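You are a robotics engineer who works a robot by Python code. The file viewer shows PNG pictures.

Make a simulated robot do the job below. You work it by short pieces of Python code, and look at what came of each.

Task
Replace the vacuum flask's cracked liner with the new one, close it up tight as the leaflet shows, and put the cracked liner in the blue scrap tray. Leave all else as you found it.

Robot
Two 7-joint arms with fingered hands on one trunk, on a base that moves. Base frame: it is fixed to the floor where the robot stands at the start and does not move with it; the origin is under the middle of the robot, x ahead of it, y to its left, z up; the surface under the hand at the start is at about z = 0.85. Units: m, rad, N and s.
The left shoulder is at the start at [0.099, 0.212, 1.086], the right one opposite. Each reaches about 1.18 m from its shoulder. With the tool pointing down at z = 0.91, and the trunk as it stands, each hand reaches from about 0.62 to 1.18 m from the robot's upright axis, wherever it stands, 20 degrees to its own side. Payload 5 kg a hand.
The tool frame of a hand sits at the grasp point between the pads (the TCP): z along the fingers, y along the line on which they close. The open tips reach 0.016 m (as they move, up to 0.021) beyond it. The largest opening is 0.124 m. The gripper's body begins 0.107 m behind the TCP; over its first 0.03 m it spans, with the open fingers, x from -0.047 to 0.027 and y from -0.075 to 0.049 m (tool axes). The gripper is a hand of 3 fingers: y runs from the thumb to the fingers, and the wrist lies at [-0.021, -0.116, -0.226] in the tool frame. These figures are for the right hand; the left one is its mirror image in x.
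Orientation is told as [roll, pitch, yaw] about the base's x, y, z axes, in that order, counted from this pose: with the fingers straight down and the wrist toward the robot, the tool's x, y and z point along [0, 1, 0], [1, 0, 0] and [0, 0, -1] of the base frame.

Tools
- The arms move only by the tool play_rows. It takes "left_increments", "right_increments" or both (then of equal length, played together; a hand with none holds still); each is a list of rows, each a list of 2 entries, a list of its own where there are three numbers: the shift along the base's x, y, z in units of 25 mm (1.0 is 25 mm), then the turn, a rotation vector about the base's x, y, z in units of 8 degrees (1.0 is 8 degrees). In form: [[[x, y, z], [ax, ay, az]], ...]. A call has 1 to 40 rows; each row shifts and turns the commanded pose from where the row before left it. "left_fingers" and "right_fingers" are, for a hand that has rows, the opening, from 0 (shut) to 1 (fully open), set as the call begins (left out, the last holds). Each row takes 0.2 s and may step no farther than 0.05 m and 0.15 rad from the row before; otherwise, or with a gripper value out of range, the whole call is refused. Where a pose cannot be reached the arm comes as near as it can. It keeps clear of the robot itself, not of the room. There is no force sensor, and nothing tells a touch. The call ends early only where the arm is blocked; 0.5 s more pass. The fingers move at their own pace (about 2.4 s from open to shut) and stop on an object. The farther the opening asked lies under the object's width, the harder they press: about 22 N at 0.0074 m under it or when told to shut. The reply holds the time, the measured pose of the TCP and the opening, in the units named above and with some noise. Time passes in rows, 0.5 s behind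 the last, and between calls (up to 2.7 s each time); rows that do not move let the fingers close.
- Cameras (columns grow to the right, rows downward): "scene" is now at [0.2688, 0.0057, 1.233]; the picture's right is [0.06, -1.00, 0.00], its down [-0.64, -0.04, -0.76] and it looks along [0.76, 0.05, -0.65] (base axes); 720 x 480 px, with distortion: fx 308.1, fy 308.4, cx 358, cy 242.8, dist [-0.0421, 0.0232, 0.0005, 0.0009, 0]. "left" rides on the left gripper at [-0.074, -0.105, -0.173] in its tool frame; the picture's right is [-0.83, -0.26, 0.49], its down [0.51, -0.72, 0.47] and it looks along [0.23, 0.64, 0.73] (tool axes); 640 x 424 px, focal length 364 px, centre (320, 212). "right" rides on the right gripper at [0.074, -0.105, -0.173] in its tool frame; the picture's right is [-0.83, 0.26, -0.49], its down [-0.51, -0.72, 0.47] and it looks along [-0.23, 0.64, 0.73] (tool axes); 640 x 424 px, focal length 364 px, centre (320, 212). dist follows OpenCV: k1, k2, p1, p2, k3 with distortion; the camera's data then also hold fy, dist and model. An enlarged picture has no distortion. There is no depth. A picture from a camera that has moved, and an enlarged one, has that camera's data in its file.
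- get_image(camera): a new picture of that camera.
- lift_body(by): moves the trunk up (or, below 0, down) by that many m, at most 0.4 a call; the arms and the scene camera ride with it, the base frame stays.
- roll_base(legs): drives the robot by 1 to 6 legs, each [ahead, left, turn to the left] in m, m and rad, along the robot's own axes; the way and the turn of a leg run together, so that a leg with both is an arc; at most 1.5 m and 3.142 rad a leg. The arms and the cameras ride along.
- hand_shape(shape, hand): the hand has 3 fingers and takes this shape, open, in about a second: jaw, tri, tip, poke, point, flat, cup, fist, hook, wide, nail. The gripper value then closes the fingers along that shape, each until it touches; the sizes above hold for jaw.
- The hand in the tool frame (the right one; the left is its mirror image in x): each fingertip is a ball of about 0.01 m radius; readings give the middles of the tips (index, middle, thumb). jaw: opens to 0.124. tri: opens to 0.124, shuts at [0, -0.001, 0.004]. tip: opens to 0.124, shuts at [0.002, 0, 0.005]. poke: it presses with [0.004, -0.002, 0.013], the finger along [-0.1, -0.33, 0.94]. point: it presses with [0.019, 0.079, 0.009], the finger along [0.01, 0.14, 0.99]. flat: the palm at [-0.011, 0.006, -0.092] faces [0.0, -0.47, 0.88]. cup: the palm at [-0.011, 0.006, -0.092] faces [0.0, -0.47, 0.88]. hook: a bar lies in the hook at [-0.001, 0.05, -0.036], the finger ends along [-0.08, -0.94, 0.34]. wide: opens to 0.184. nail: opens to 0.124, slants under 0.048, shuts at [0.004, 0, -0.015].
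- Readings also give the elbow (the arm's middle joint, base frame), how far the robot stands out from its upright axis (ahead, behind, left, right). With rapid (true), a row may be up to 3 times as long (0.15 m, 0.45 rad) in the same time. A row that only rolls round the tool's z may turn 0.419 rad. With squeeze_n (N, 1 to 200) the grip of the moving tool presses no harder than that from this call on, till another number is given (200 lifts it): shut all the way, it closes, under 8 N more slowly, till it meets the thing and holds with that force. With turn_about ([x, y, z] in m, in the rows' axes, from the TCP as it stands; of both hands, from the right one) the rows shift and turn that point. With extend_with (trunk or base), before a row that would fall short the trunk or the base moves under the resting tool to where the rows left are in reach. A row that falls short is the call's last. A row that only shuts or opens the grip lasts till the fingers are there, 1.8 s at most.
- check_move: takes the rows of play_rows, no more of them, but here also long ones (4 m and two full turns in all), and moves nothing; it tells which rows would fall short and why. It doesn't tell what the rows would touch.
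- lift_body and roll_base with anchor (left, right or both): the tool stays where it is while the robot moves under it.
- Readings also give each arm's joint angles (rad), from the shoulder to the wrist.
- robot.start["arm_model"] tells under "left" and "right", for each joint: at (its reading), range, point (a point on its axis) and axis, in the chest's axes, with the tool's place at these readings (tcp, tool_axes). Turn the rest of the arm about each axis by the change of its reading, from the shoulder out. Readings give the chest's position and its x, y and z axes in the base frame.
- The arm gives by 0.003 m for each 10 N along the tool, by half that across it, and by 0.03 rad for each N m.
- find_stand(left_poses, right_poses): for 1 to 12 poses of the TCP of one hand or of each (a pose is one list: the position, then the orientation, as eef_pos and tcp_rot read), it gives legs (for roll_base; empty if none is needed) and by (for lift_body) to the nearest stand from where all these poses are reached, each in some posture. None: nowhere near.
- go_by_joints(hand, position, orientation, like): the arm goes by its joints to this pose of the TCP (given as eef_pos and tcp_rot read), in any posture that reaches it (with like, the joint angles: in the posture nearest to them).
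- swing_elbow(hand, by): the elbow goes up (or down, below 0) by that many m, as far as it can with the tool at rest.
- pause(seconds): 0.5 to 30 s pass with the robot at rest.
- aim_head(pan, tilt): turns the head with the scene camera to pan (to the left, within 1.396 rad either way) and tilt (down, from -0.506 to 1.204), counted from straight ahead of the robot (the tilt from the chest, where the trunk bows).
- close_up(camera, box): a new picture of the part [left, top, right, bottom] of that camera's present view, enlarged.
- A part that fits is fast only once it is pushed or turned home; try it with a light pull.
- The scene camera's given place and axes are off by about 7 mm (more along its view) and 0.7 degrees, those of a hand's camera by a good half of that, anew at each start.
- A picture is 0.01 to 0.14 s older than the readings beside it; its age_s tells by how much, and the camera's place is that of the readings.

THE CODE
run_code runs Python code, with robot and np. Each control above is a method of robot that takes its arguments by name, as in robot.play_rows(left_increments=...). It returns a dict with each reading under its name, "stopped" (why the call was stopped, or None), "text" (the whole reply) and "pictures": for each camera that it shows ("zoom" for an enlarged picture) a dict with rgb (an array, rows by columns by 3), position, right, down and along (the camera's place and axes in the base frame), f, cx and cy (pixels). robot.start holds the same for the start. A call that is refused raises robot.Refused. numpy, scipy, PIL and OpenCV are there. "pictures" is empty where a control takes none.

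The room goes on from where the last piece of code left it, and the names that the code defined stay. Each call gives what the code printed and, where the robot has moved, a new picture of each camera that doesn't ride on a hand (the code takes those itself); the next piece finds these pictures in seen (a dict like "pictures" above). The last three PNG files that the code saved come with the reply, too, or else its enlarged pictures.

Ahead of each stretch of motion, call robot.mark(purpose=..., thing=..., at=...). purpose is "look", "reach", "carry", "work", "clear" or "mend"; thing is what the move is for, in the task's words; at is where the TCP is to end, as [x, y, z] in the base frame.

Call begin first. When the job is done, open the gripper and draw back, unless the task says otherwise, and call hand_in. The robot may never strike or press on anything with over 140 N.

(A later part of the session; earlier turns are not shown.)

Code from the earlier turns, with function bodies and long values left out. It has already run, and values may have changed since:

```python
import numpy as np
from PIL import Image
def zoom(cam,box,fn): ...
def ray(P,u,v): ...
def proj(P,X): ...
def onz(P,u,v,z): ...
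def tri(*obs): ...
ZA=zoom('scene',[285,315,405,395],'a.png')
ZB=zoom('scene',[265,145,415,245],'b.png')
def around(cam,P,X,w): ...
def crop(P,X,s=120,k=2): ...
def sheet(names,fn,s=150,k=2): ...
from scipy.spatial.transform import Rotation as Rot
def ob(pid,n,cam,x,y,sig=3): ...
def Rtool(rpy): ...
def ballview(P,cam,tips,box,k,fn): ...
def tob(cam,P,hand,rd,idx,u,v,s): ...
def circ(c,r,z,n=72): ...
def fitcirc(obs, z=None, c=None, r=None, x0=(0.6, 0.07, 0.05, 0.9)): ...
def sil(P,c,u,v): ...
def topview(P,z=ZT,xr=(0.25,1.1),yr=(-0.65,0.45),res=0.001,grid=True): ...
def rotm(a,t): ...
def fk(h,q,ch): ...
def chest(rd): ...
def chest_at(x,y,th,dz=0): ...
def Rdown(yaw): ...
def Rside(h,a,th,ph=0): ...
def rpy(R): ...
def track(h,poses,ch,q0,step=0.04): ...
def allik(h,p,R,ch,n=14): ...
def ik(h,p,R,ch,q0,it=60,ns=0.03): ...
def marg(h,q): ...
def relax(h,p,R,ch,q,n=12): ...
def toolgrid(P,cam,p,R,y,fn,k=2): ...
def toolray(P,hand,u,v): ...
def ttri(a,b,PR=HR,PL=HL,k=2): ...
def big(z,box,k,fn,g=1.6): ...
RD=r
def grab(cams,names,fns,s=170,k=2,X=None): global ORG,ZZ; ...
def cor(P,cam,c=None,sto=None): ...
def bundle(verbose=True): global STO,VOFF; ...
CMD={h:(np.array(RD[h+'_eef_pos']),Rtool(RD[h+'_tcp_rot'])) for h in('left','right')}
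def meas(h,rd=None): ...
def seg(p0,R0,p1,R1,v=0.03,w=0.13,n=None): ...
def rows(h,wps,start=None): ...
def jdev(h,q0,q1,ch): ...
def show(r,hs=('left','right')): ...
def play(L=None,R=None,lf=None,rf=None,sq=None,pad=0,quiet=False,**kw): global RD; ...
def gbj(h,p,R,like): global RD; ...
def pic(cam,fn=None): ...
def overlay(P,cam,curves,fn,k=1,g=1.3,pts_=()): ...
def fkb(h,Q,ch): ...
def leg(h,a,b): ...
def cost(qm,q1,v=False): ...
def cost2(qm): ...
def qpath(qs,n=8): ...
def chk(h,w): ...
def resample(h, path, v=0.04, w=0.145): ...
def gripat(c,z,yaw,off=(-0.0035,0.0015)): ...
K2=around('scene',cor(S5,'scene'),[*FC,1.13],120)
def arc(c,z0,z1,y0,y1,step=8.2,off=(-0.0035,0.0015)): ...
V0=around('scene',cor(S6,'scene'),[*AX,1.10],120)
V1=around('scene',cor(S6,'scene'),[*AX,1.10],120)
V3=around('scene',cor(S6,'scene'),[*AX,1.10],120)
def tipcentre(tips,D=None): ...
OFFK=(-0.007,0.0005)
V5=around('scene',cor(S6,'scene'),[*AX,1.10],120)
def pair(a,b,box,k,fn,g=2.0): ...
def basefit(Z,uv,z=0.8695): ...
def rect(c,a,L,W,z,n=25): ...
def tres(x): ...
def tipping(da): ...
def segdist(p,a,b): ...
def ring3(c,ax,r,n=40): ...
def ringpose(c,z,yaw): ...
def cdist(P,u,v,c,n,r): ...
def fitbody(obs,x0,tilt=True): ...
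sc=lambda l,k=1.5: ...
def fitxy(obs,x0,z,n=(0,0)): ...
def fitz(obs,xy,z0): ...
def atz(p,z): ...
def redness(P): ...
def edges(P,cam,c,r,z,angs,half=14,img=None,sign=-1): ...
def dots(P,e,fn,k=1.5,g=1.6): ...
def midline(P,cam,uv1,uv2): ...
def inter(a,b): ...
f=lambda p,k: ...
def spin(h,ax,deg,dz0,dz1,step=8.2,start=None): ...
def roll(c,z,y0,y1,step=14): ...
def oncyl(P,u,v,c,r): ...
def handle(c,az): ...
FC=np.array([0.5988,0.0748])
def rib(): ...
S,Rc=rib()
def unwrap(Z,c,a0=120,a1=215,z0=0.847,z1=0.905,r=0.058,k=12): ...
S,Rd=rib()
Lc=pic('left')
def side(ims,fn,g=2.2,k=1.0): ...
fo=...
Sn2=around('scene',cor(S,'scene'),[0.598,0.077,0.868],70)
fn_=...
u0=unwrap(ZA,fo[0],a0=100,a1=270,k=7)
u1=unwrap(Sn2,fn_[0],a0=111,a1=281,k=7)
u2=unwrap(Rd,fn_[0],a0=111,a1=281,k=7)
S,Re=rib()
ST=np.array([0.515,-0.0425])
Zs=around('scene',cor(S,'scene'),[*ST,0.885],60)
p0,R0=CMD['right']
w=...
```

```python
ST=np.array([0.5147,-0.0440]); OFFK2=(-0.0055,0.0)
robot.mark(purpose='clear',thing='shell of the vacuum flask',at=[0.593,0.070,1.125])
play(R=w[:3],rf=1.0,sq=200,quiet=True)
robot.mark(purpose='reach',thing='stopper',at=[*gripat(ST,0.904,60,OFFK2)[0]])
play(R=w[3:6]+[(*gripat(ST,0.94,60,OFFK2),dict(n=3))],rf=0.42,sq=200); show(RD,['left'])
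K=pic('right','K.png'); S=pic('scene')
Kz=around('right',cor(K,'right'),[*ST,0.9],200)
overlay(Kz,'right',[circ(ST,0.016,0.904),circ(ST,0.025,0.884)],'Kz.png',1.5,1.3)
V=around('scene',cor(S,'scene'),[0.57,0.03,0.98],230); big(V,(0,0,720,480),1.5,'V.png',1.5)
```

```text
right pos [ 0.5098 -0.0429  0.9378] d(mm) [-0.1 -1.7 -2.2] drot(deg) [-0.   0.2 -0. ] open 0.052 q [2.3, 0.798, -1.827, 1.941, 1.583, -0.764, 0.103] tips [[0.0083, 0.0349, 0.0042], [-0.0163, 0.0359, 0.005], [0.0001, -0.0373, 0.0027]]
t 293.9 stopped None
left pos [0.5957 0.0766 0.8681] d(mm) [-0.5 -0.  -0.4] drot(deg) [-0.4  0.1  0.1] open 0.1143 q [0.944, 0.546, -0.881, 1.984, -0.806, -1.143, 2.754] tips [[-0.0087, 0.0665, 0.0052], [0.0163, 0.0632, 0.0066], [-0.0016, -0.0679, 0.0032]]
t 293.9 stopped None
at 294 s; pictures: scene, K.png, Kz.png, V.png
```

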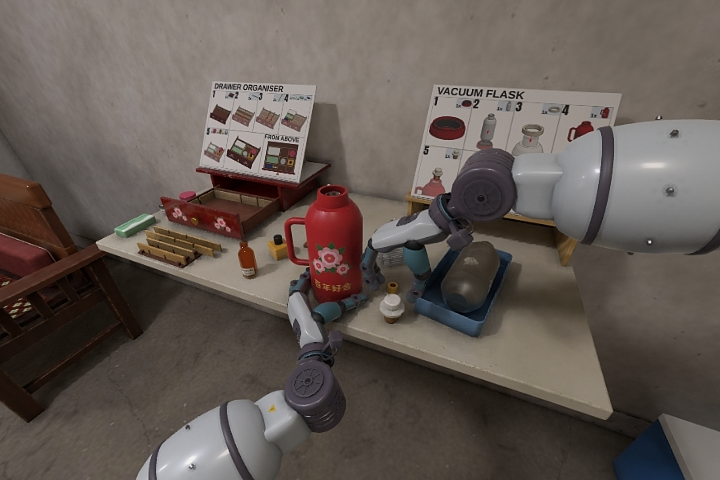

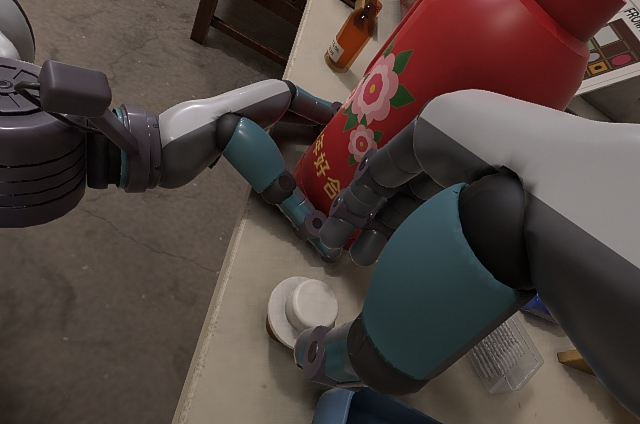

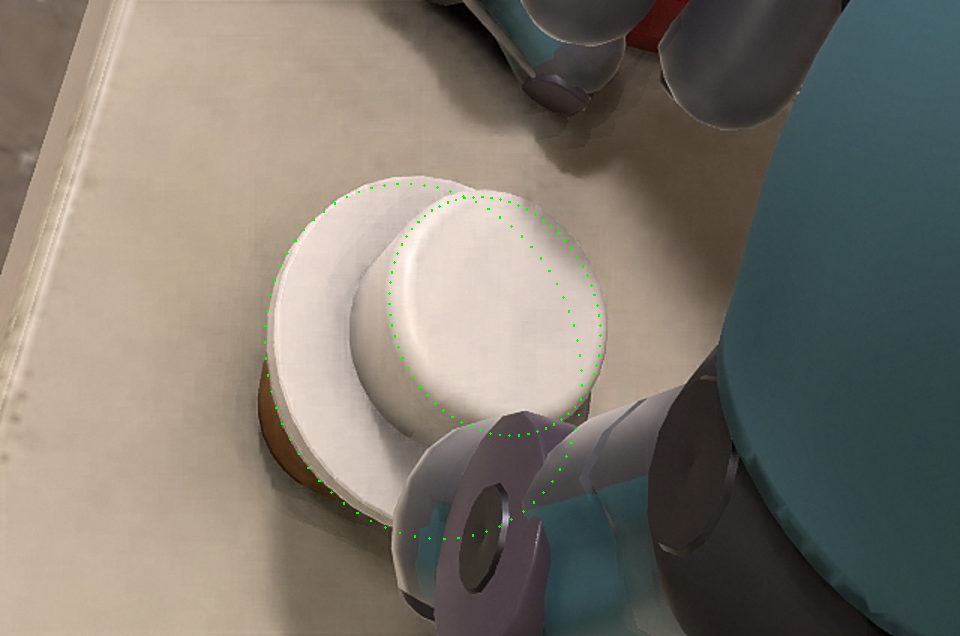

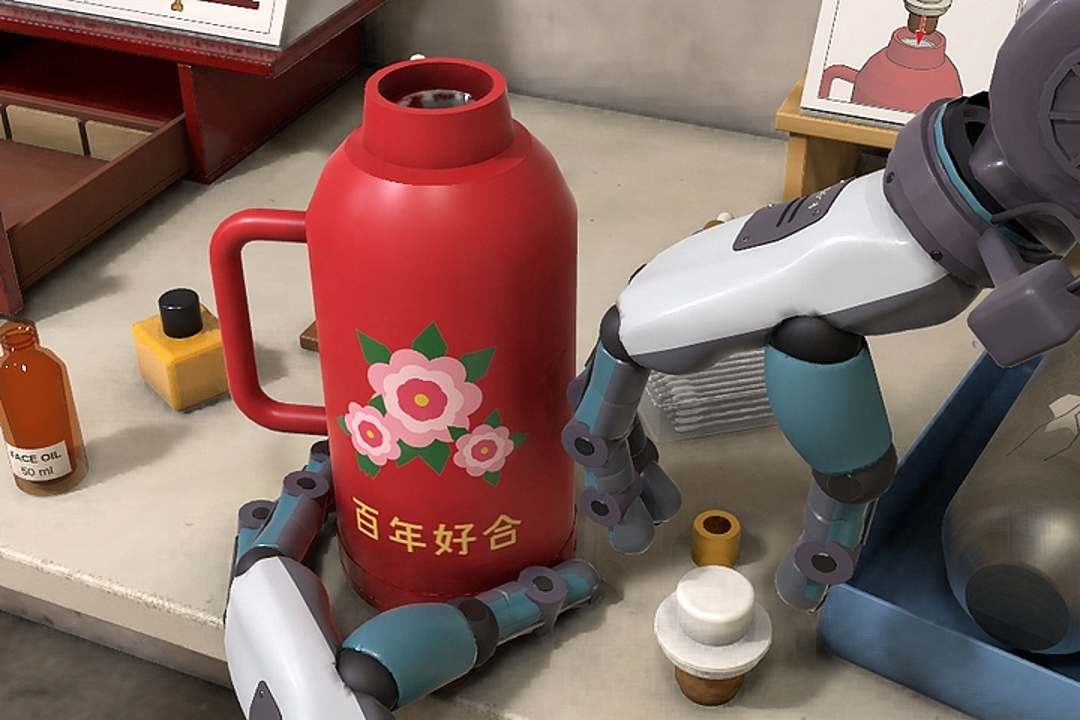

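```python
Vn=around('scene',cor(S,'scene'),[*FC,1.085],60)
p0,R0=CMD['right']; p1=np.array([p0[0]+0.0016,p0[1]+0.0018,0.9042])
play(R=[(p1+[0,0,0.012],R0,dict(n=2)),(p1,R0,dict(n=2))],sq=200)
play(R=[(p1,R0,dict(n=1))],rf=0.0,sq=200,pad=1)
K=pic('right'); S=pic('scene')
Kz=around('right',cor(K,'right'),[*ST,0.895],200); Kst0=Kz
overlay(Kz,'right',[circ(ST,0.016,0.904),circ(ST,0.025,0.884)],'Kz.png',1.5,1.3)
V=around('scene',cor(S,'scene'),[*ST,0.89],80); big(V,(0,0,720,480),1.3,'V.png',1.5)
overlay(Vn,'scene',[circ(FC,0.028,1.093),circ(FC,0.0229,1.093)],'a.png',1.5,1.5)
```

```text
right pos [ 0.5116 -0.0411  0.9013] d(mm) [ 0.1 -1.7 -2.9] drot(deg) [ 0.1  0.1 -0. ] open 0.052 q [2.264, 0.785, -1.855, 1.932, 1.531, -0.723, 0.117] tips [[0.0083, 0.0349, 0.0042], [-0.0163, 0.0359, 0.005], [0.0001, -0.0373, 0.0027]]
t 295.2 stopped None
right pos [ 0.5113 -0.0408  0.9014] d(mm) [-0.2 -1.4 -2.8] drot(deg) [ 0.1  0.1 -0. ] open 0.0243 q [2.264, 0.785, -1.855, 1.932, 1.531, -0.721, 0.119] tips [[0.008, 0.0172, 0.0046], [-0.016, 0.0212, 0.0051], [0.0004, -0.0292, 0.005]]
t 296.9 stopped None
at 297 s; pictures: scene, Kz.png, V.png, a.png
```

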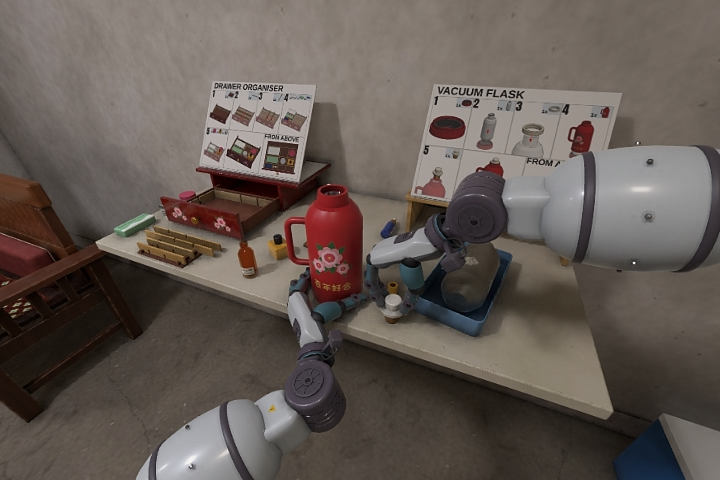

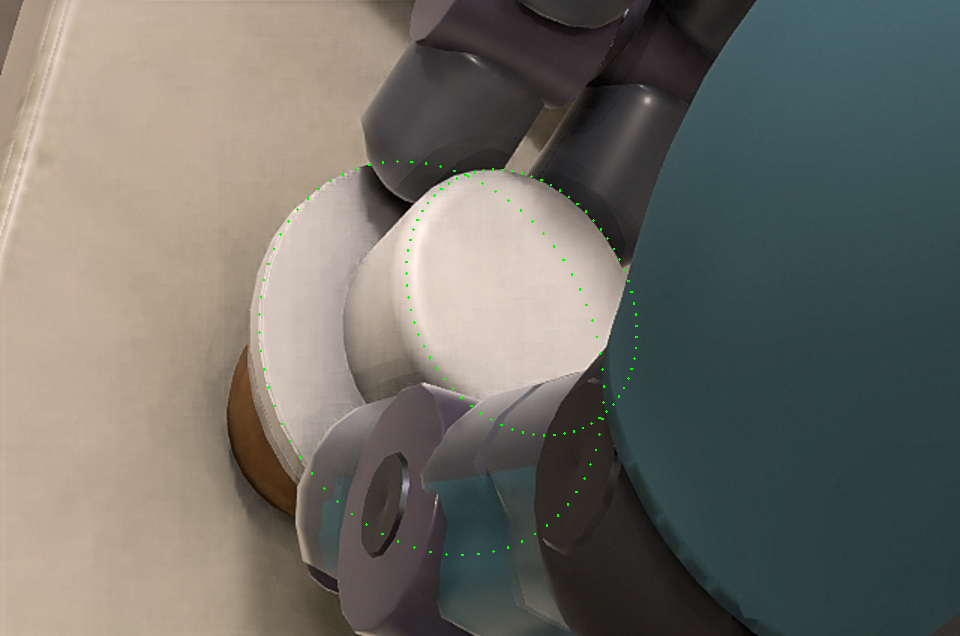

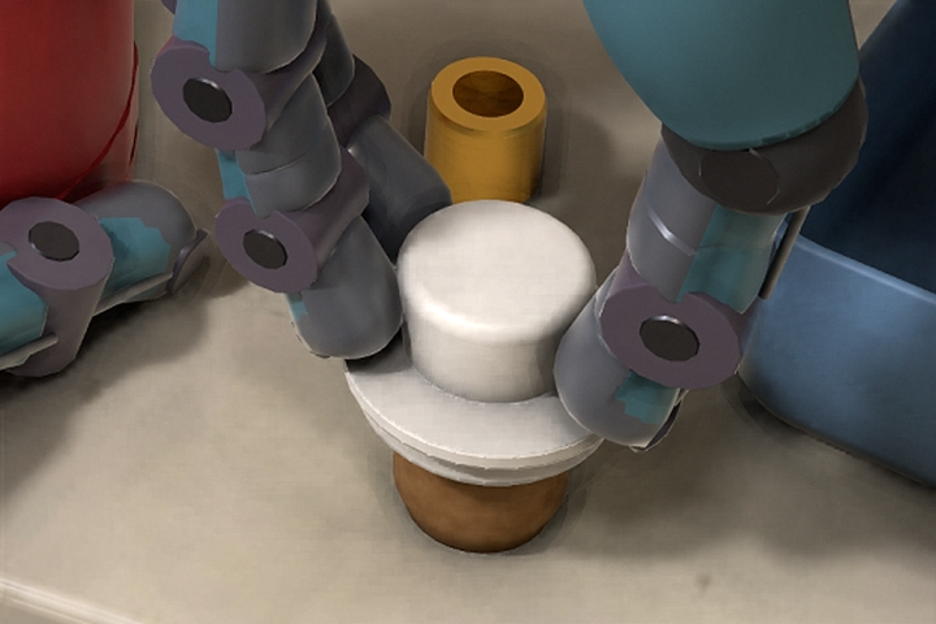

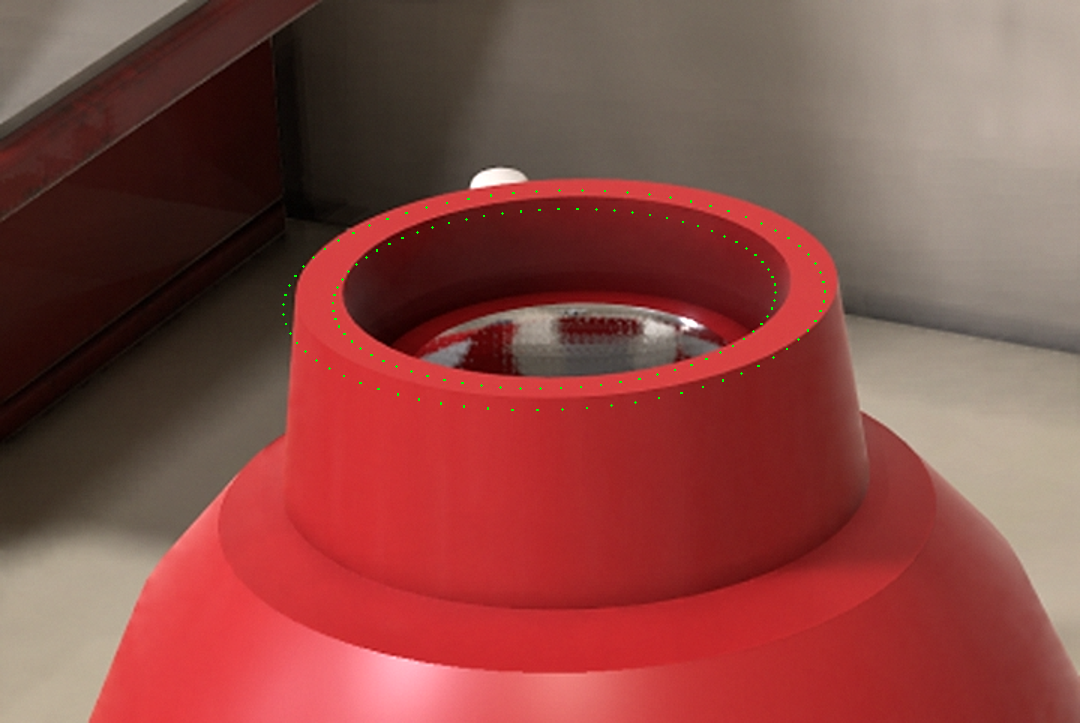

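```python
NC=np.array([0.5992,0.0738]); OFFK3=(-0.005,-0.0015)
p0,R0=CMD['right']
w=[(p0+[0,0,0.02],R0,dict(n=2)),(p0+[-0.002,-0.004,0.10],Rdown(72),dict(n=3)),(np.array([0.515,-0.04,1.10]),Rdown(96),dict(n=3)),(np.array([0.545,0.0,1.165]),Rdown(124),dict(n=4)),(np.array([0.582,0.05,1.175]),Rdown(150),dict(n=4)),(*gripat(NC+[0,0.001],1.160,168,OFFK3),dict(n=4))]
print(len(rows('right',w)),chk('right',w))
robot.mark(purpose='carry',thing="stopper, into the flask's neck",at=[*gripat(NC,1.117,168,OFFK3)[0]])
play(R=w,sq=200)
K=pic('right','K.png'); S=pic('scene')
p,R=meas('right'); kc=p+R@[*OFFK3,0]; print(kc)
V=around('scene',cor(S,'scene'),[*NC,1.11],70)
overlay(V,'scene',[circ(NC,0.028,1.093),circ(kc,0.025,kc[2]-0.0174),circ(kc,0.015,kc[2]-0.0534)],'V.png',1.5,1.6)
Kz=around('right',cor(K,'right'),[*NC,1.12],220)
overlay(Kz,'right',[circ(NC,0.028,1.093),circ(NC,0.0229,1.093),circ(kc,0.025,kc[2]-0.0174)],'Kz.png',1.5,1.5)
```

```text
20 every row is in reach
right pos [0.5964 0.0686 1.1569] d(mm) [-0.3 -1.6 -3.1] drot(deg) [-0.1  0.  -0.2] open 0.0215 q [2.525, -0.026, -2.051, 0.691, 2.71, -2.009, -2.182] tips [[0.0086, 0.0155, 0.0048], [-0.0158, 0.0201, 0.0051], [0.0002, -0.0241, 0.0029]]
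t 301.6 stopped None
[0.5989 0.0732 1.1569]
at 302 s; pictures: scene, K.png, V.png, Kz.png
```

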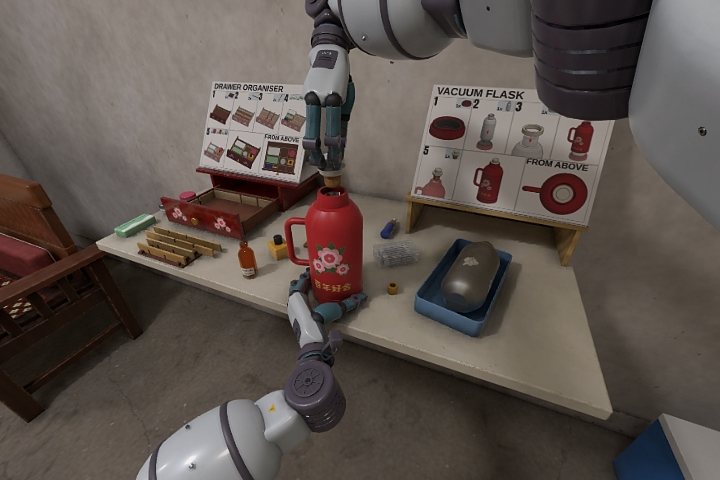

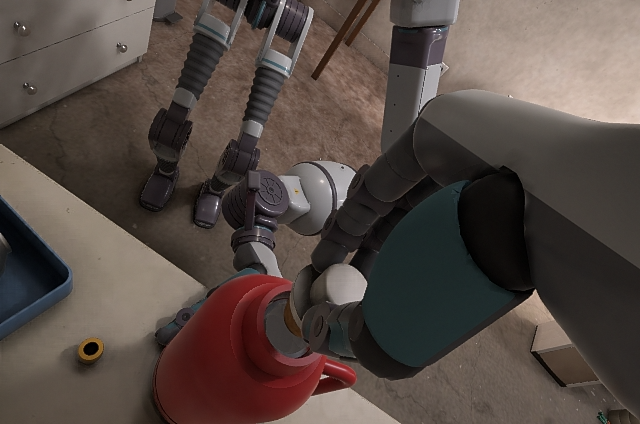

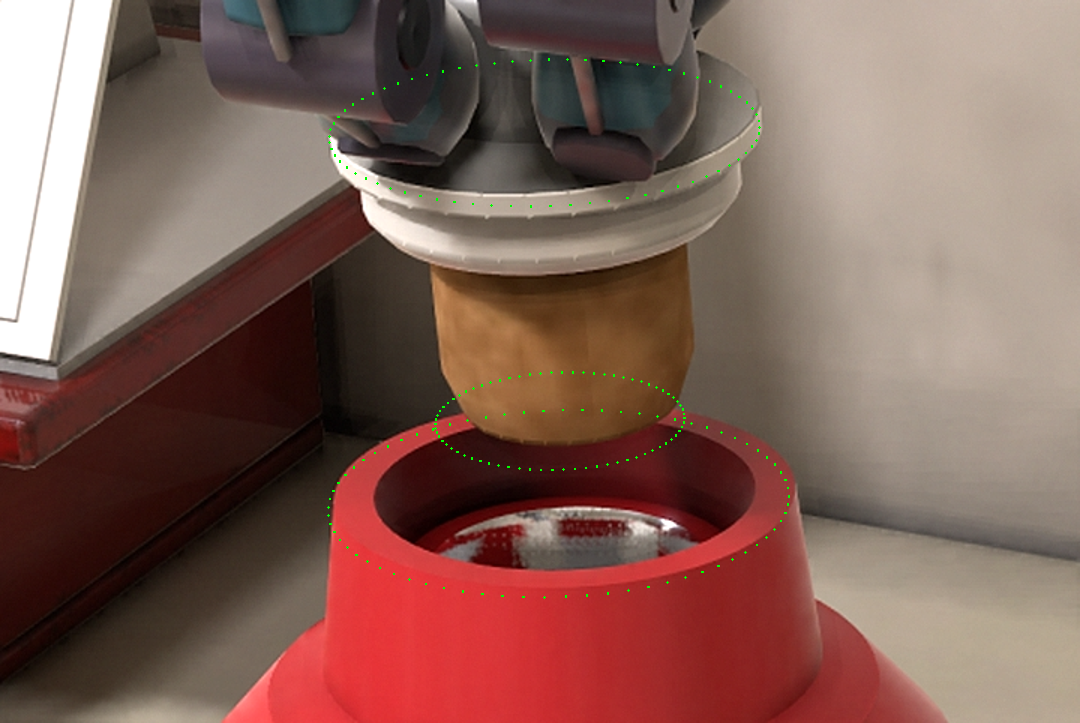

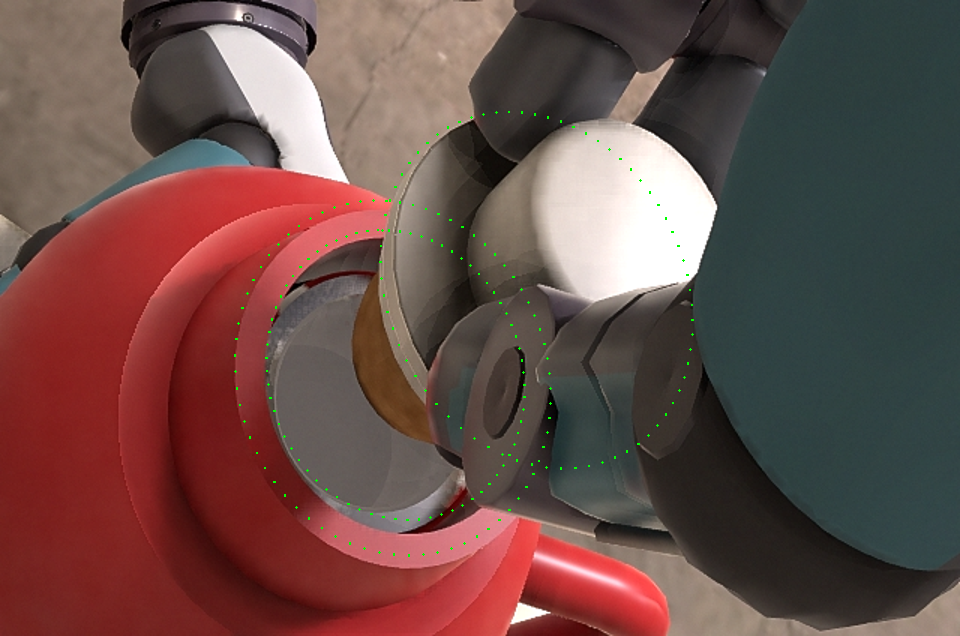

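```python
p0,R0=CMD['right']
R1=Rot.from_rotvec(np.radians([1.0,0,0])).as_matrix()@R0
play(R=[(p0+[0.0003,-0.0010,-0.033],R1,dict(n=5))],sq=200)
K=pic('right'); S=pic('scene')
p,R=meas('right'); kc=p+R@[*OFFK3,0]; print(kc)
V=around('scene',cor(S,'scene'),[*NC,1.10],60)
big(V,(0,0,720,480),1.5,'V.png',1.6)
Kz=around('right',cor(K,'right'),[*NC,1.105],200)
big(Kz,(0,0,640,424),1.5,'Kz.png',1.5)
```

```text
right pos [0.5963 0.067  1.123 ] d(mm) [-0.7 -2.2 -4. ] drot(deg) [-0.1 -0.2 -0.2] open 0.0215 q [2.463, 0.026, -1.925, 0.763, 2.592, -1.967, -2.138] tips [[0.0086, 0.0155, 0.0048], [-0.0158, 0.0201, 0.0051], [0.0002, -0.0241, 0.0029]]
t 303.0 stopped None
[0.5988 0.0716 1.1231]
at 303 s; pictures: scene, V.png, Kz.png
```

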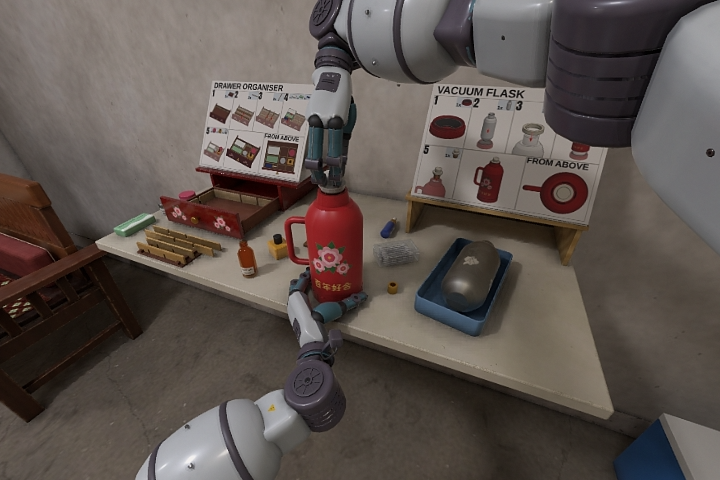

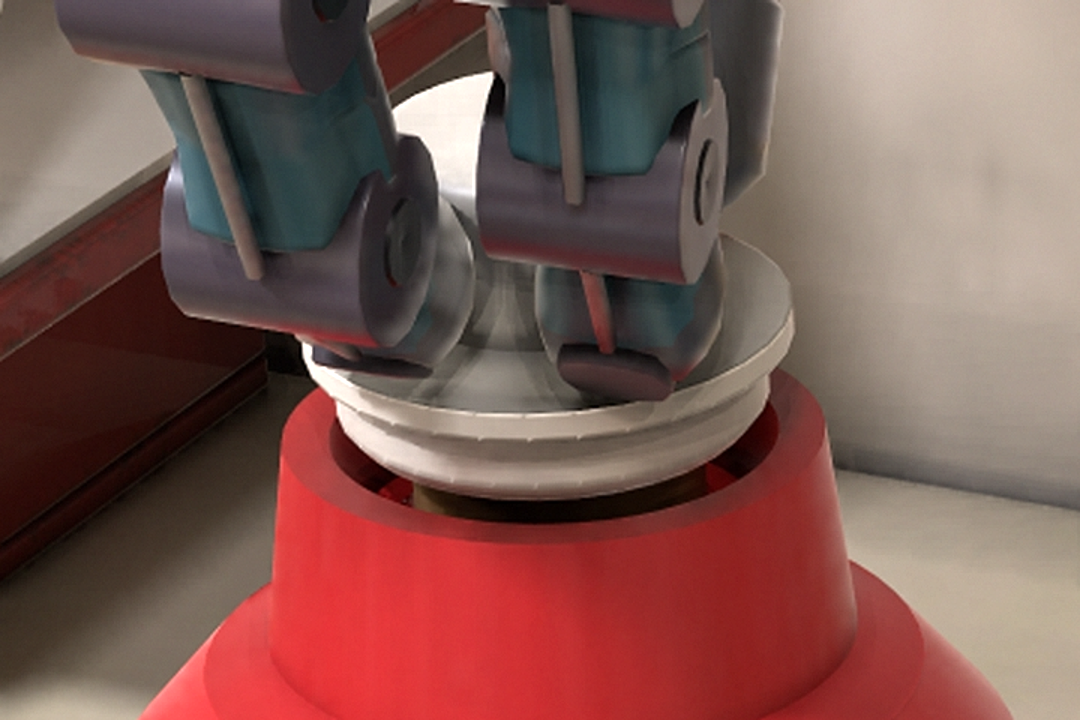

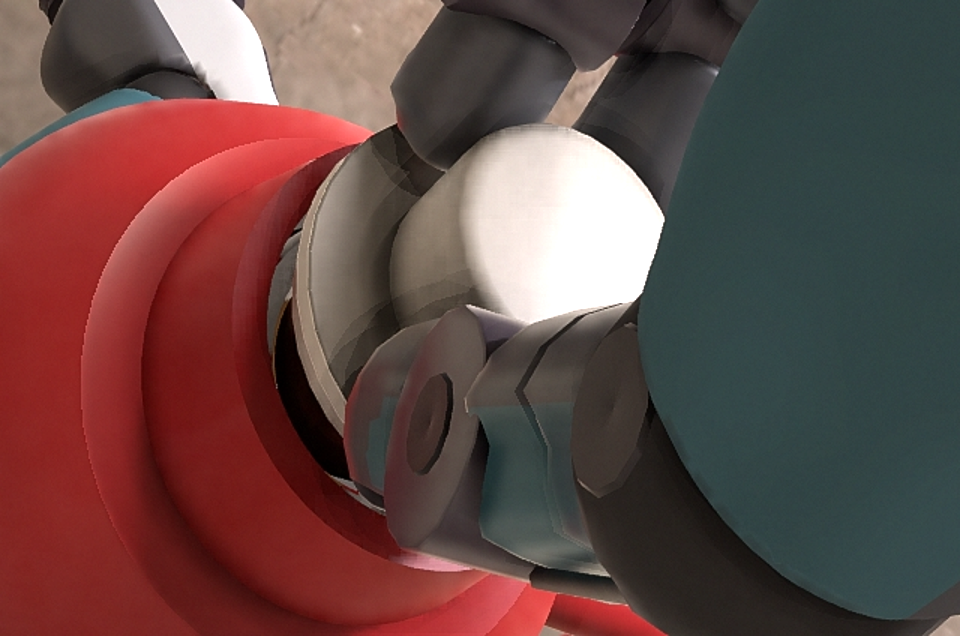

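```python
p0,R0=CMD['right']
play(R=[(p0+[0,0,-0.0095],R0,dict(n=3))],sq=200)
K=pic('right'); S=pic('scene')
Va=around('scene',cor(S,'scene'),[*NC,1.10],60)
big(Va,(0,0,720,480),1.5,'V.png',1.6)
Kz=around('right',cor(K,'right'),[*NC,1.105],200)
big(Kz,(0,0,640,424),1.5,'Kz.png',1.5); show(RD,['left'])
```

```text
right pos [0.5974 0.0677 1.1142] d(mm) [ 0.4 -1.5 -3.3] drot(deg) [-0.1 -0.2 -0.2] open 0.0215 q [2.452, 0.03, -1.922, 0.771, 2.581, -1.957, -2.138] tips [[0.0086, 0.0155, 0.0048], [-0.0158, 0.0201, 0.0051], [0.0002, -0.0241, 0.0029]]
t 303.9 stopped None
left pos [0.5956 0.0763 0.868 ] d(mm) [-0.6 -0.3 -0.5] drot(deg) [-0.4  0.1  0.1] open 0.112 q [0.949, 0.548, -0.881, 1.99, -0.801, -1.147, 2.749] tips [[-0.0079, 0.0657, 0.0043], [0.0154, 0.0623, 0.0056], [-0.0007, -0.0671, 0.0039]]
t 303.9 stopped None
at 304 s; pictures: scene, V.png, Kz.png
```

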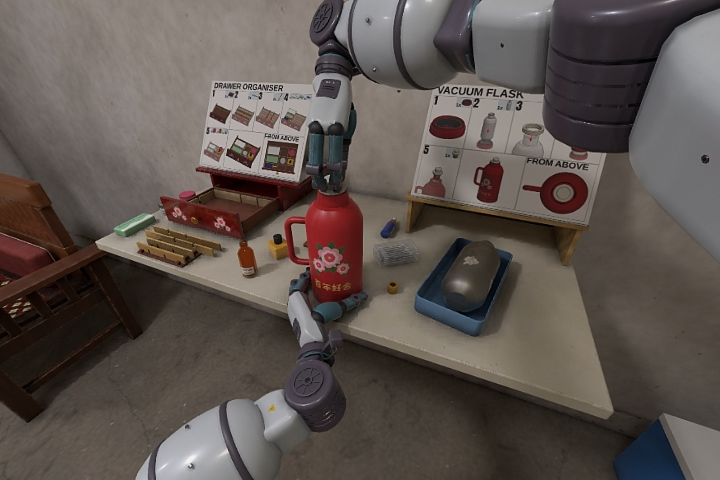

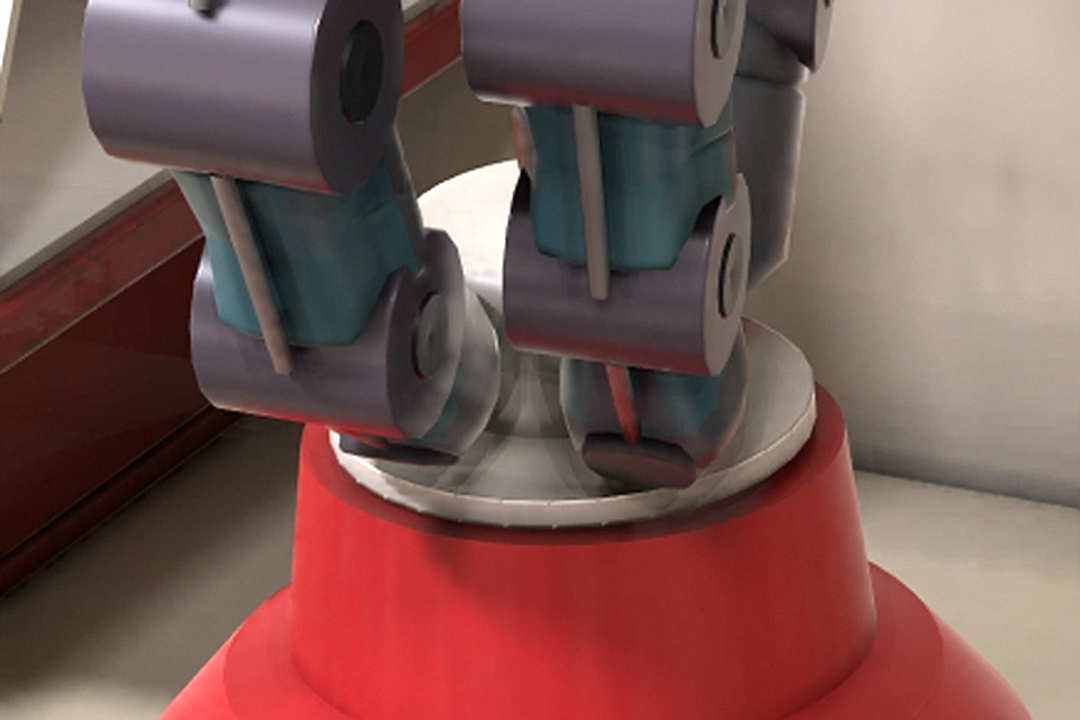

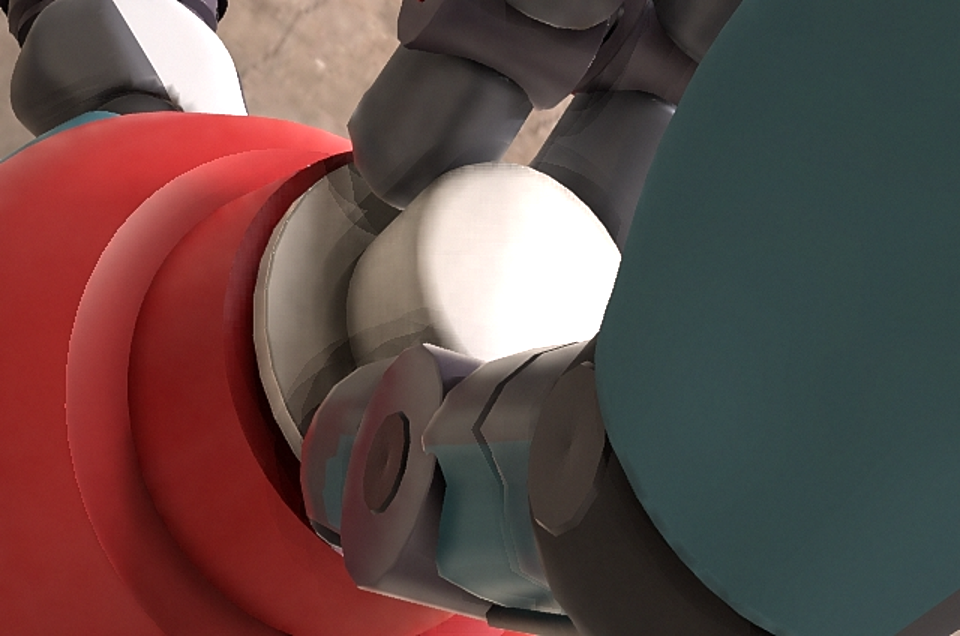

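```python
L_=[]
for k,v in list(globals().items()):
    if isinstance(v,dict) and 'rgb' in v and 'position' in v:
        uv=proj(v,np.array([[0.57,0.078,1.093]]))[0]; H,W=v['rgb'].shape[:2]
        d=np.linalg.norm(np.array(v['position'])-[0.57,0.078,1.093])
        if 0<uv[0]<W and 0<uv[1]<H and v['f']/d/1000>1.5: L_.append((k,np.round(v['position'],3).tolist(),round(float(v['f']/d/1000),2)))
print(L_)
```

```text
[('ZB', [0.274, 0.012, 1.247], 4.31), ('ZC', [0.274, 0.012, 1.247], 1.97), ('P', [0.302, 0.115, 1.039], 5.6), ('B', [0.281, 0.018, 1.233], 4.49), ('Cc', [0.281, 0.018, 1.237], 2.03), ('K1', [0.687, 0.168, 1.323], 7.73), ('K2', [0.061, 0.002, 1.343], 3.21), ('V0', [0.061, 0.002, 1.343], 3.21), ('V1', [0.061, 0.002, 1.342], 3.21), ('V3', [0.062, 0.002, 1.339], 3.23), ('V5', [0.062, 0.002, 1.339], 3.23), ('V', [0.062, 0.002, 1.338], 6.47), ('Vn', [0.062, 0.003, 1.341], 6.46), ('Vnc', [0.068, 0.006, 1.328], 3.29), ('N0', [0.06, 0.002, 1.346], 3.2), ('N3', [0.062, 0.002, 1.341], 3.22), ('N4', [0.06, 0.002, 1.342], 3.21), ('B6', [0.062, 0.002, 1.341], 1.75), ('N6', [0.061, 0.002, 1.342], 3.21), ('R4', [0.688, 0.165, 1.262], 1.63), ('Kr', [0.698, 0.164, 1.261], 7.26), ('N6c', [0.068, 0.006, 1.328], 3.29), ('N7', [0.06, 0.002, 1.345], 3.2), ('R5', [0.698, 0.164, 1.261], 1.59), ('N8', [0.06, 0.002, 1.346], 3.2), ('T', [0.061, 0.002, 1.343], 3.21), ('T0c', [0.068, 0.007, 1.328], 3.29), ('R4c', [0.691, 0.164, 1.255], 1.66), ('R6', [0.473, 0.055, 1.285], 1.68), ('Kring', [0.473, 0.055, 1.285], 5.94), ('L7', [0.391, 0.085, 1.038], 1.94), ('KL', [0.391, 0.085, 1.038], 6.54), ('KLc', [0.386, 0.082, 1.038], 6.37), ('L8', [0.39, 0.083, 1.039], 1.93), ('V0_', [0.39, 0.083, 1.04], 5.61), ('V1_', [0.39, 0.084, 1.039], 5.62), ('Vring', [0.061, 0.002, 1.341], 3.22), ('Vrc', [0.068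, 0.007, 1.327], 3.29), ('V1c', [0.384, 0.08, 1.039], 5.47), ('L9', [0.389, 0.082, 1.113], 2.0), ('Vl', [0.061, 0.003, 1.343], 1.67), ('L12', [0.474, 0.05, 1.299], 1.59), ('R8', [0.469, 0.05, 1.279], 1.7), ('Va', [0.062, 0.002, 1.338], 6.47), ('Vb', [0.308, 0.118, 1.039], 5.74), ('Vc_', [0.469, 0.05, 1.279], 5.45), ('A_', [0.066, 0.007, 1.335], 3.26), ('B_', [0.302, 0.115, 1.039], 5.6), ('C_', [0.467, 0.054, 1.273], 5.58), ('Vseat', [0.308, 0.118, 1.039], 5.74), ('Lz', [0.307, 0.12, 1.039], 3.34), ('Vz', [0.06, 0.003, 1.351], 3.18), ('Kz', [0.684, -0.03, 1.284], 4.7), ('Kg2', [0.69, -0.018, 1.296], 2.59), ('K0', [0.475, 0.112, 1.209], 2.37)]
at 304 s; pictures: none, as the robot has not moved
```

```python
def cropat(Z,X,w=200,h=130,k=3,cam='scene'):
    u,v=proj(cor(Z,cam),np.array([X]))[0]; s=Z['f']/np.linalg.norm(np.array(Z['position'])-X)/3210
    im=Image.fromarray(Z['rgb']).transform((w*k,h*k),Image.EXTENT,(u-w*s/2,v-h*s/2,u+w*s/2,v+h*s/2),Image.BICUBIC); return np.array(im)
X0=np.array([0.592,0.078,1.097])
ims=[cropat(z,X0,220,150,3) for z in (K2,V0,V1,V3,V5)]+[cropat(Va,np.array([*NC,1.097]),220,150,3)]
g=np.concatenate([np.concatenate(ims[i:i+2],1) for i in (0,2,4)],0)
Image.fromarray(np.clip(g*1.6,0,255).astype(np.uint8)).save('a.png')
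big(ZB,(0,0,720,480),1.4,'b.png',1.5)
```

```text
at 304 s; pictures: a.png, b.png
```

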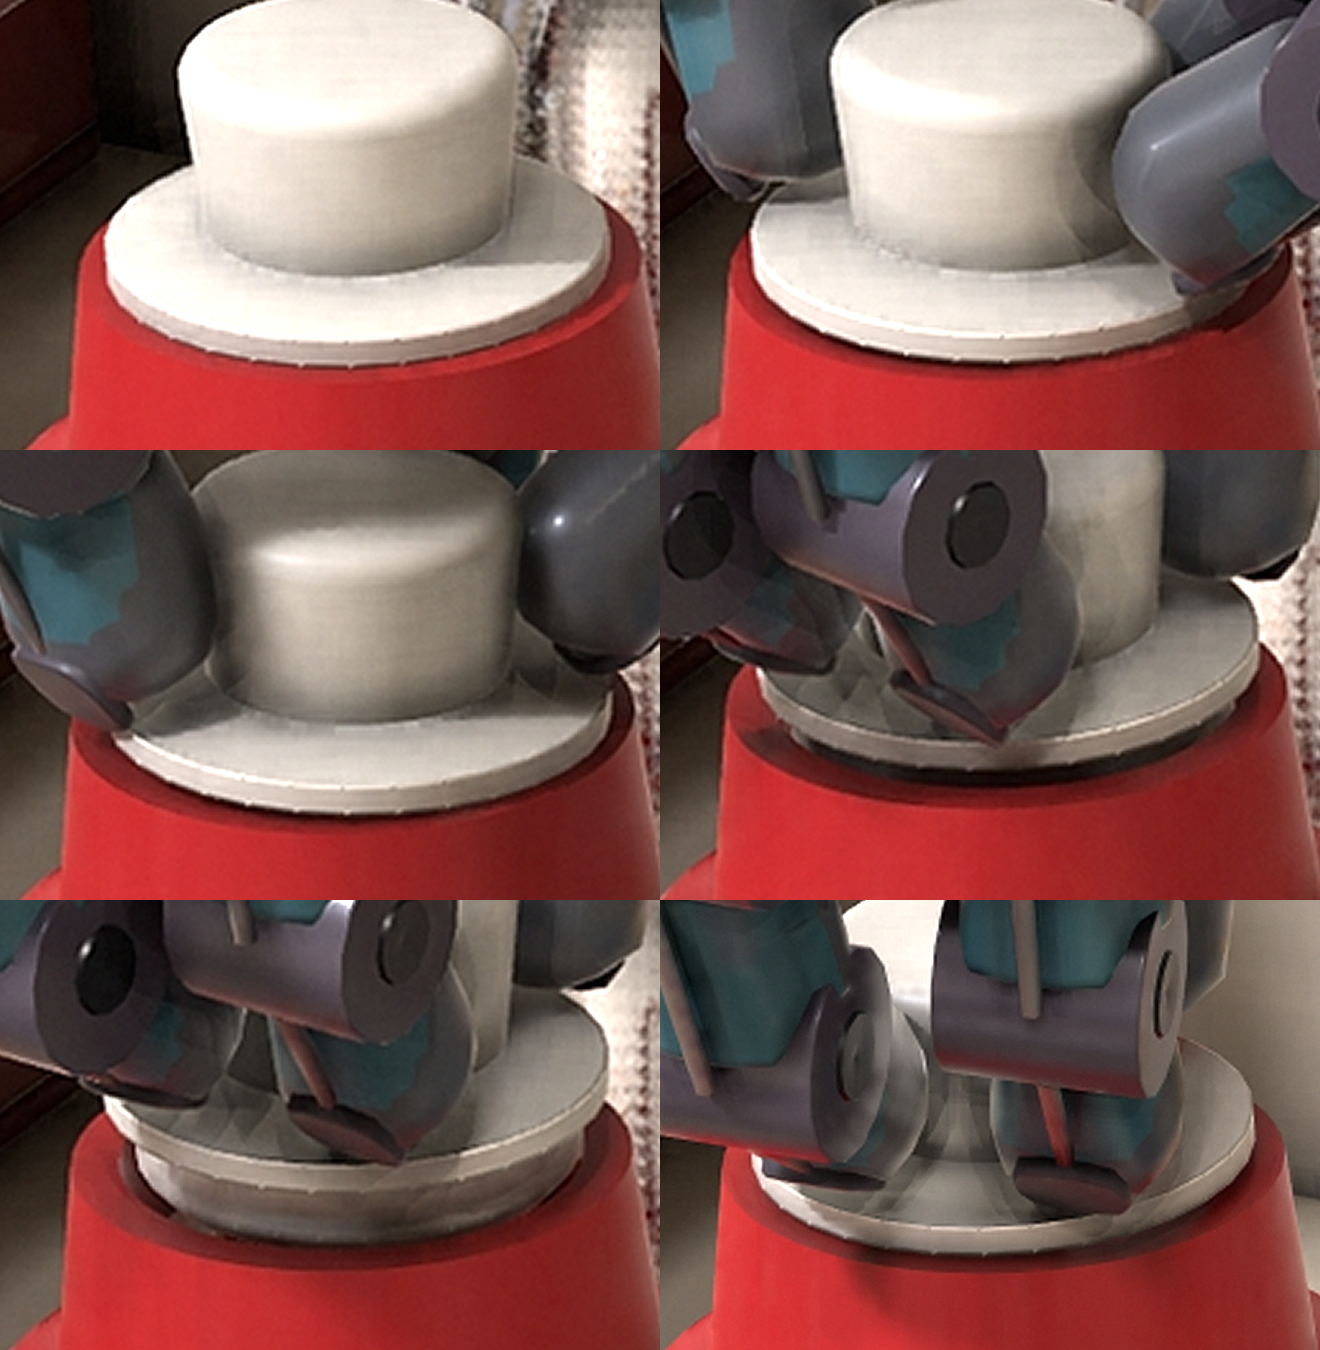

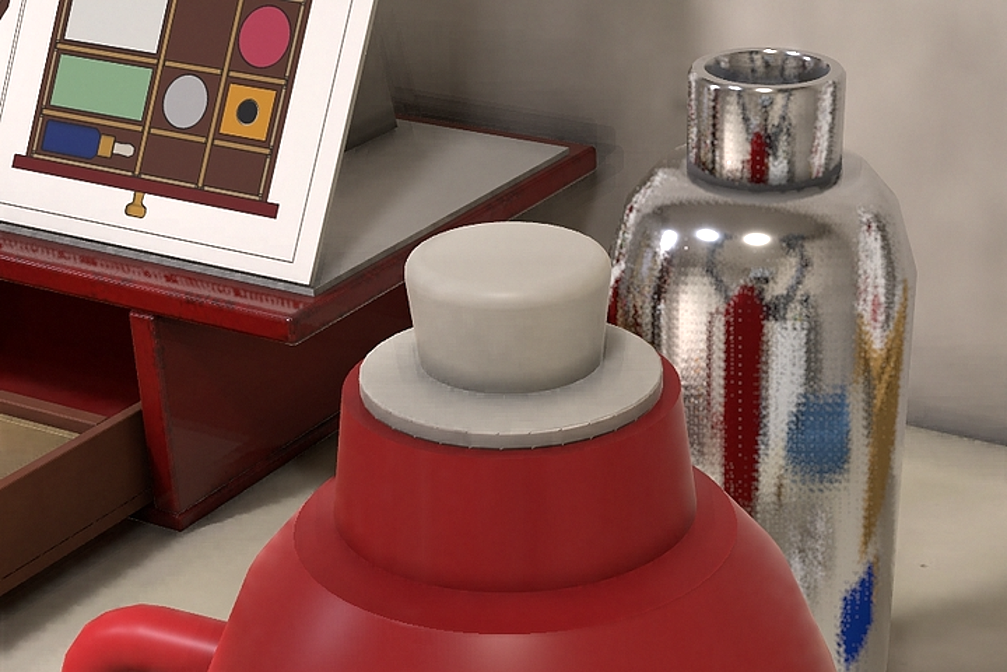

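```python
p0,R0=CMD['right']; SA=np.array([0.5995,0.0738])
robot.mark(purpose='work',thing='stopper: press and turn it home',at=[*(p0+[0,0,-0.005])])
play(R=[(p0+[0,0,-0.005],R0,dict(n=3))],sq=200)
S=pic('scene'); Vp=around('scene',cor(S,'scene'),[*NC,1.10],60); Kp=pic('right')
def gap(zs,fn,k=3):
    ims=[cropat(z,np.array([*NC,1.097]),220,130,k) for z in zs]
    if len(ims)%2: ims.append(ims[0]*0)
    g=np.concatenate([np.concatenate(ims[i:i+2],1) for i in range(0,len(ims),2)],0); Image.fromarray(np.clip(g*1.7,0,255).astype(np.uint8)).save(fn)
w=spin('right',SA,-48,0,-0.0006,step=6,start=(CMD['right'][0],CMD['right'][1]))
play(R=w,sq=200); show(RD,['left'])
S=pic('scene'); Vq=around('scene',cor(S,'scene'),[*NC,1.10],60); Kq=pic('right','K.png')
gap([Va,Vp,Vq],'a.png')
```

```text
right pos [0.5962 0.0668 1.1129] d(mm) [-0.8 -2.4  0.4] drot(deg) [ 0.  -0.1 -0.2] open 0.0217 q [2.45, 0.033, -1.916, 0.775, 2.581, -1.955, -2.136] tips [[0.0086, 0.0155, 0.0048], [-0.0167, 0.0202, 0.0039], [0.0003, -0.0247, 0.0029]]
t 304.6 stopped None
right pos [0.5923 0.0724 1.1124] d(mm) [-2.1 -0.2  0.5] drot(deg) [ 0.2  0.3 -0.3] open 0.0223 q [2.379, 0.304, -1.674, 1.14, 2.428, -1.44, -1.283] tips [[0.0089, 0.0153, 0.0046], [-0.0167, 0.0202, 0.0039], [-0.0015, -0.0243, 0.0029]]
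t 306.8 stopped None
left pos [0.5952 0.0765 0.8683] d(mm) [-1.  -0.1 -0.2] drot(deg) [-0.6  0.1 -0. ] open 0.1134 q [0.944, 0.548, -0.881, 1.983, -0.805, -1.141, 2.758] tips [[-0.0081, 0.0676, 0.0051], [0.0154, 0.0623, 0.0056], [-0.0009, -0.0664, 0.0048]]
t 306.8 stopped None
at 307 s; pictures: scene, K.png, a.png
```

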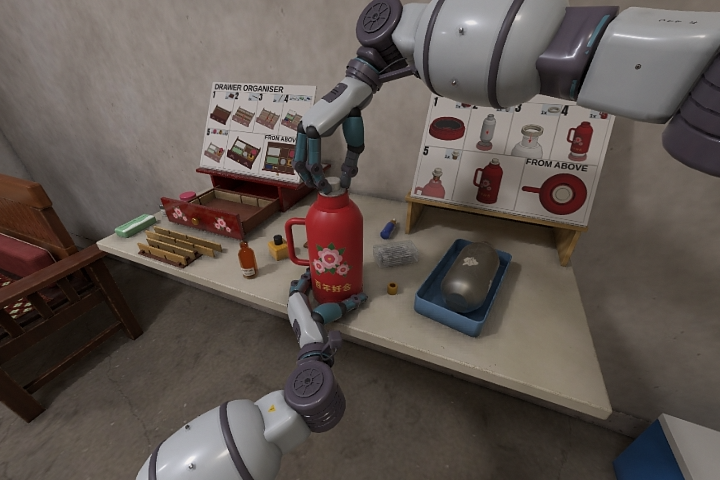

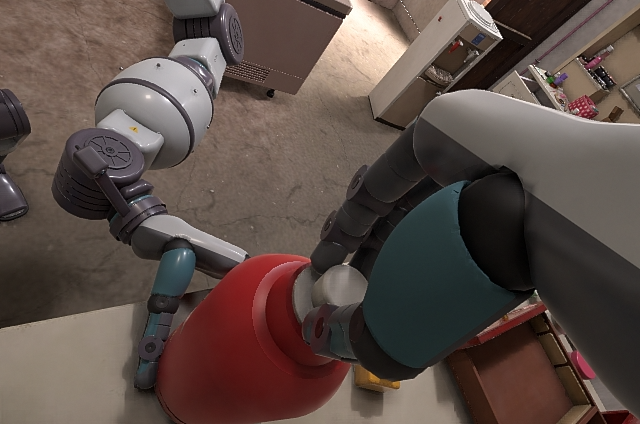

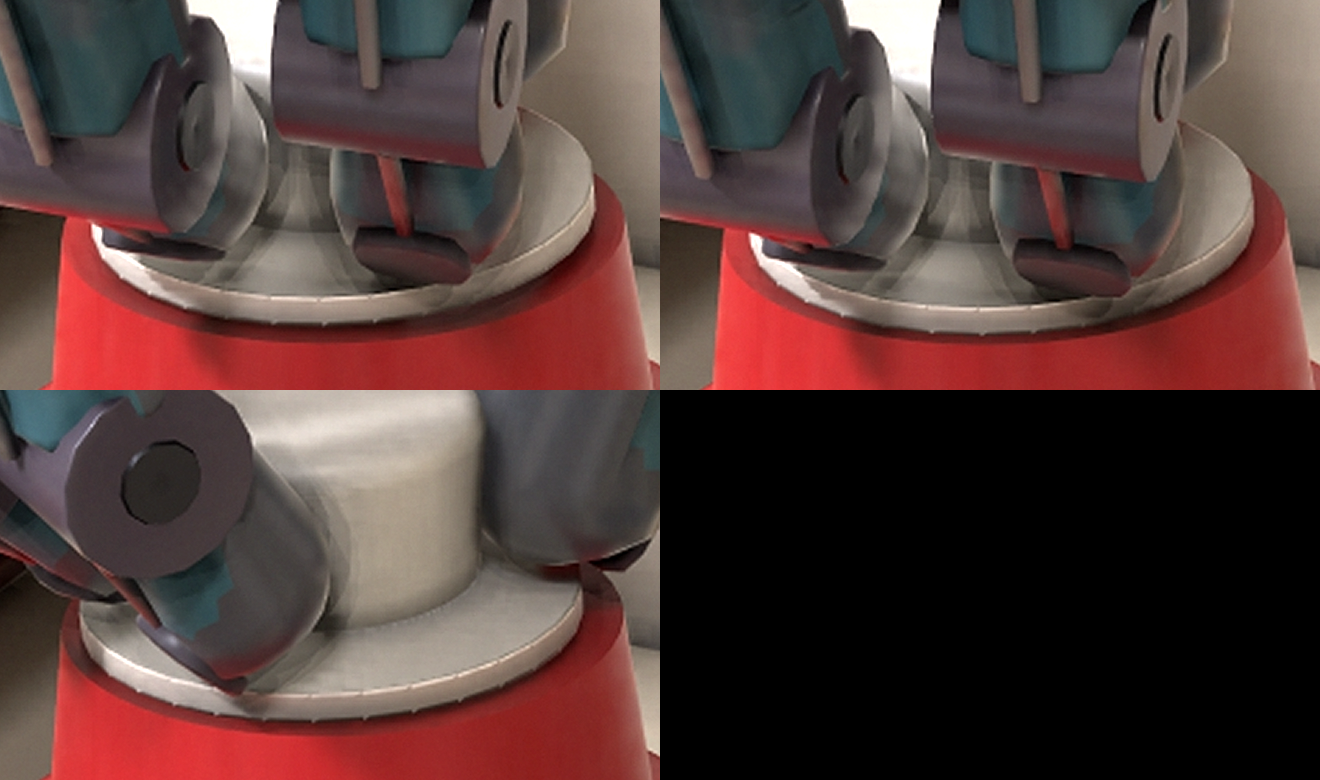

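```python
p0,R0=CMD['right']; pS=p0.copy()
play(R=[(p0+[0,0,0.0048],R0,dict(n=3))],sq=200); show(RD,['left'])
S=pic('scene'); Vr=around('scene',cor(S,'scene'),[*NC,1.10],60)
gap([Vq,Vr],'a.png')
```

```text
right pos [0.5951 0.0722 1.1144] d(mm) [ 0.7 -0.4 -2.3] drot(deg) [ 0.1  0.3 -0.2] open 0.0222 q [2.379, 0.302, -1.672, 1.136, 2.423, -1.443, -1.281] tips [[0.0089, 0.0153, 0.0046], [-0.0167, 0.0202, 0.0039], [0.0011, -0.024, 0.0037]]
t 307.7 stopped None
left pos [0.5955 0.0764 0.8684] d(mm) [-0.7 -0.2 -0.1] drot(deg) [-0.5  0.  -0. ] open 0.1134 q [0.944, 0.548, -0.881, 1.984, -0.805, -1.143, 2.758] tips [[-0.0081, 0.0676, 0.0051], [0.0154, 0.0623, 0.0056], [-0.0009, -0.0664, 0.0048]]
t 307.7 stopped None
at 308 s; pictures: scene, a.png
```

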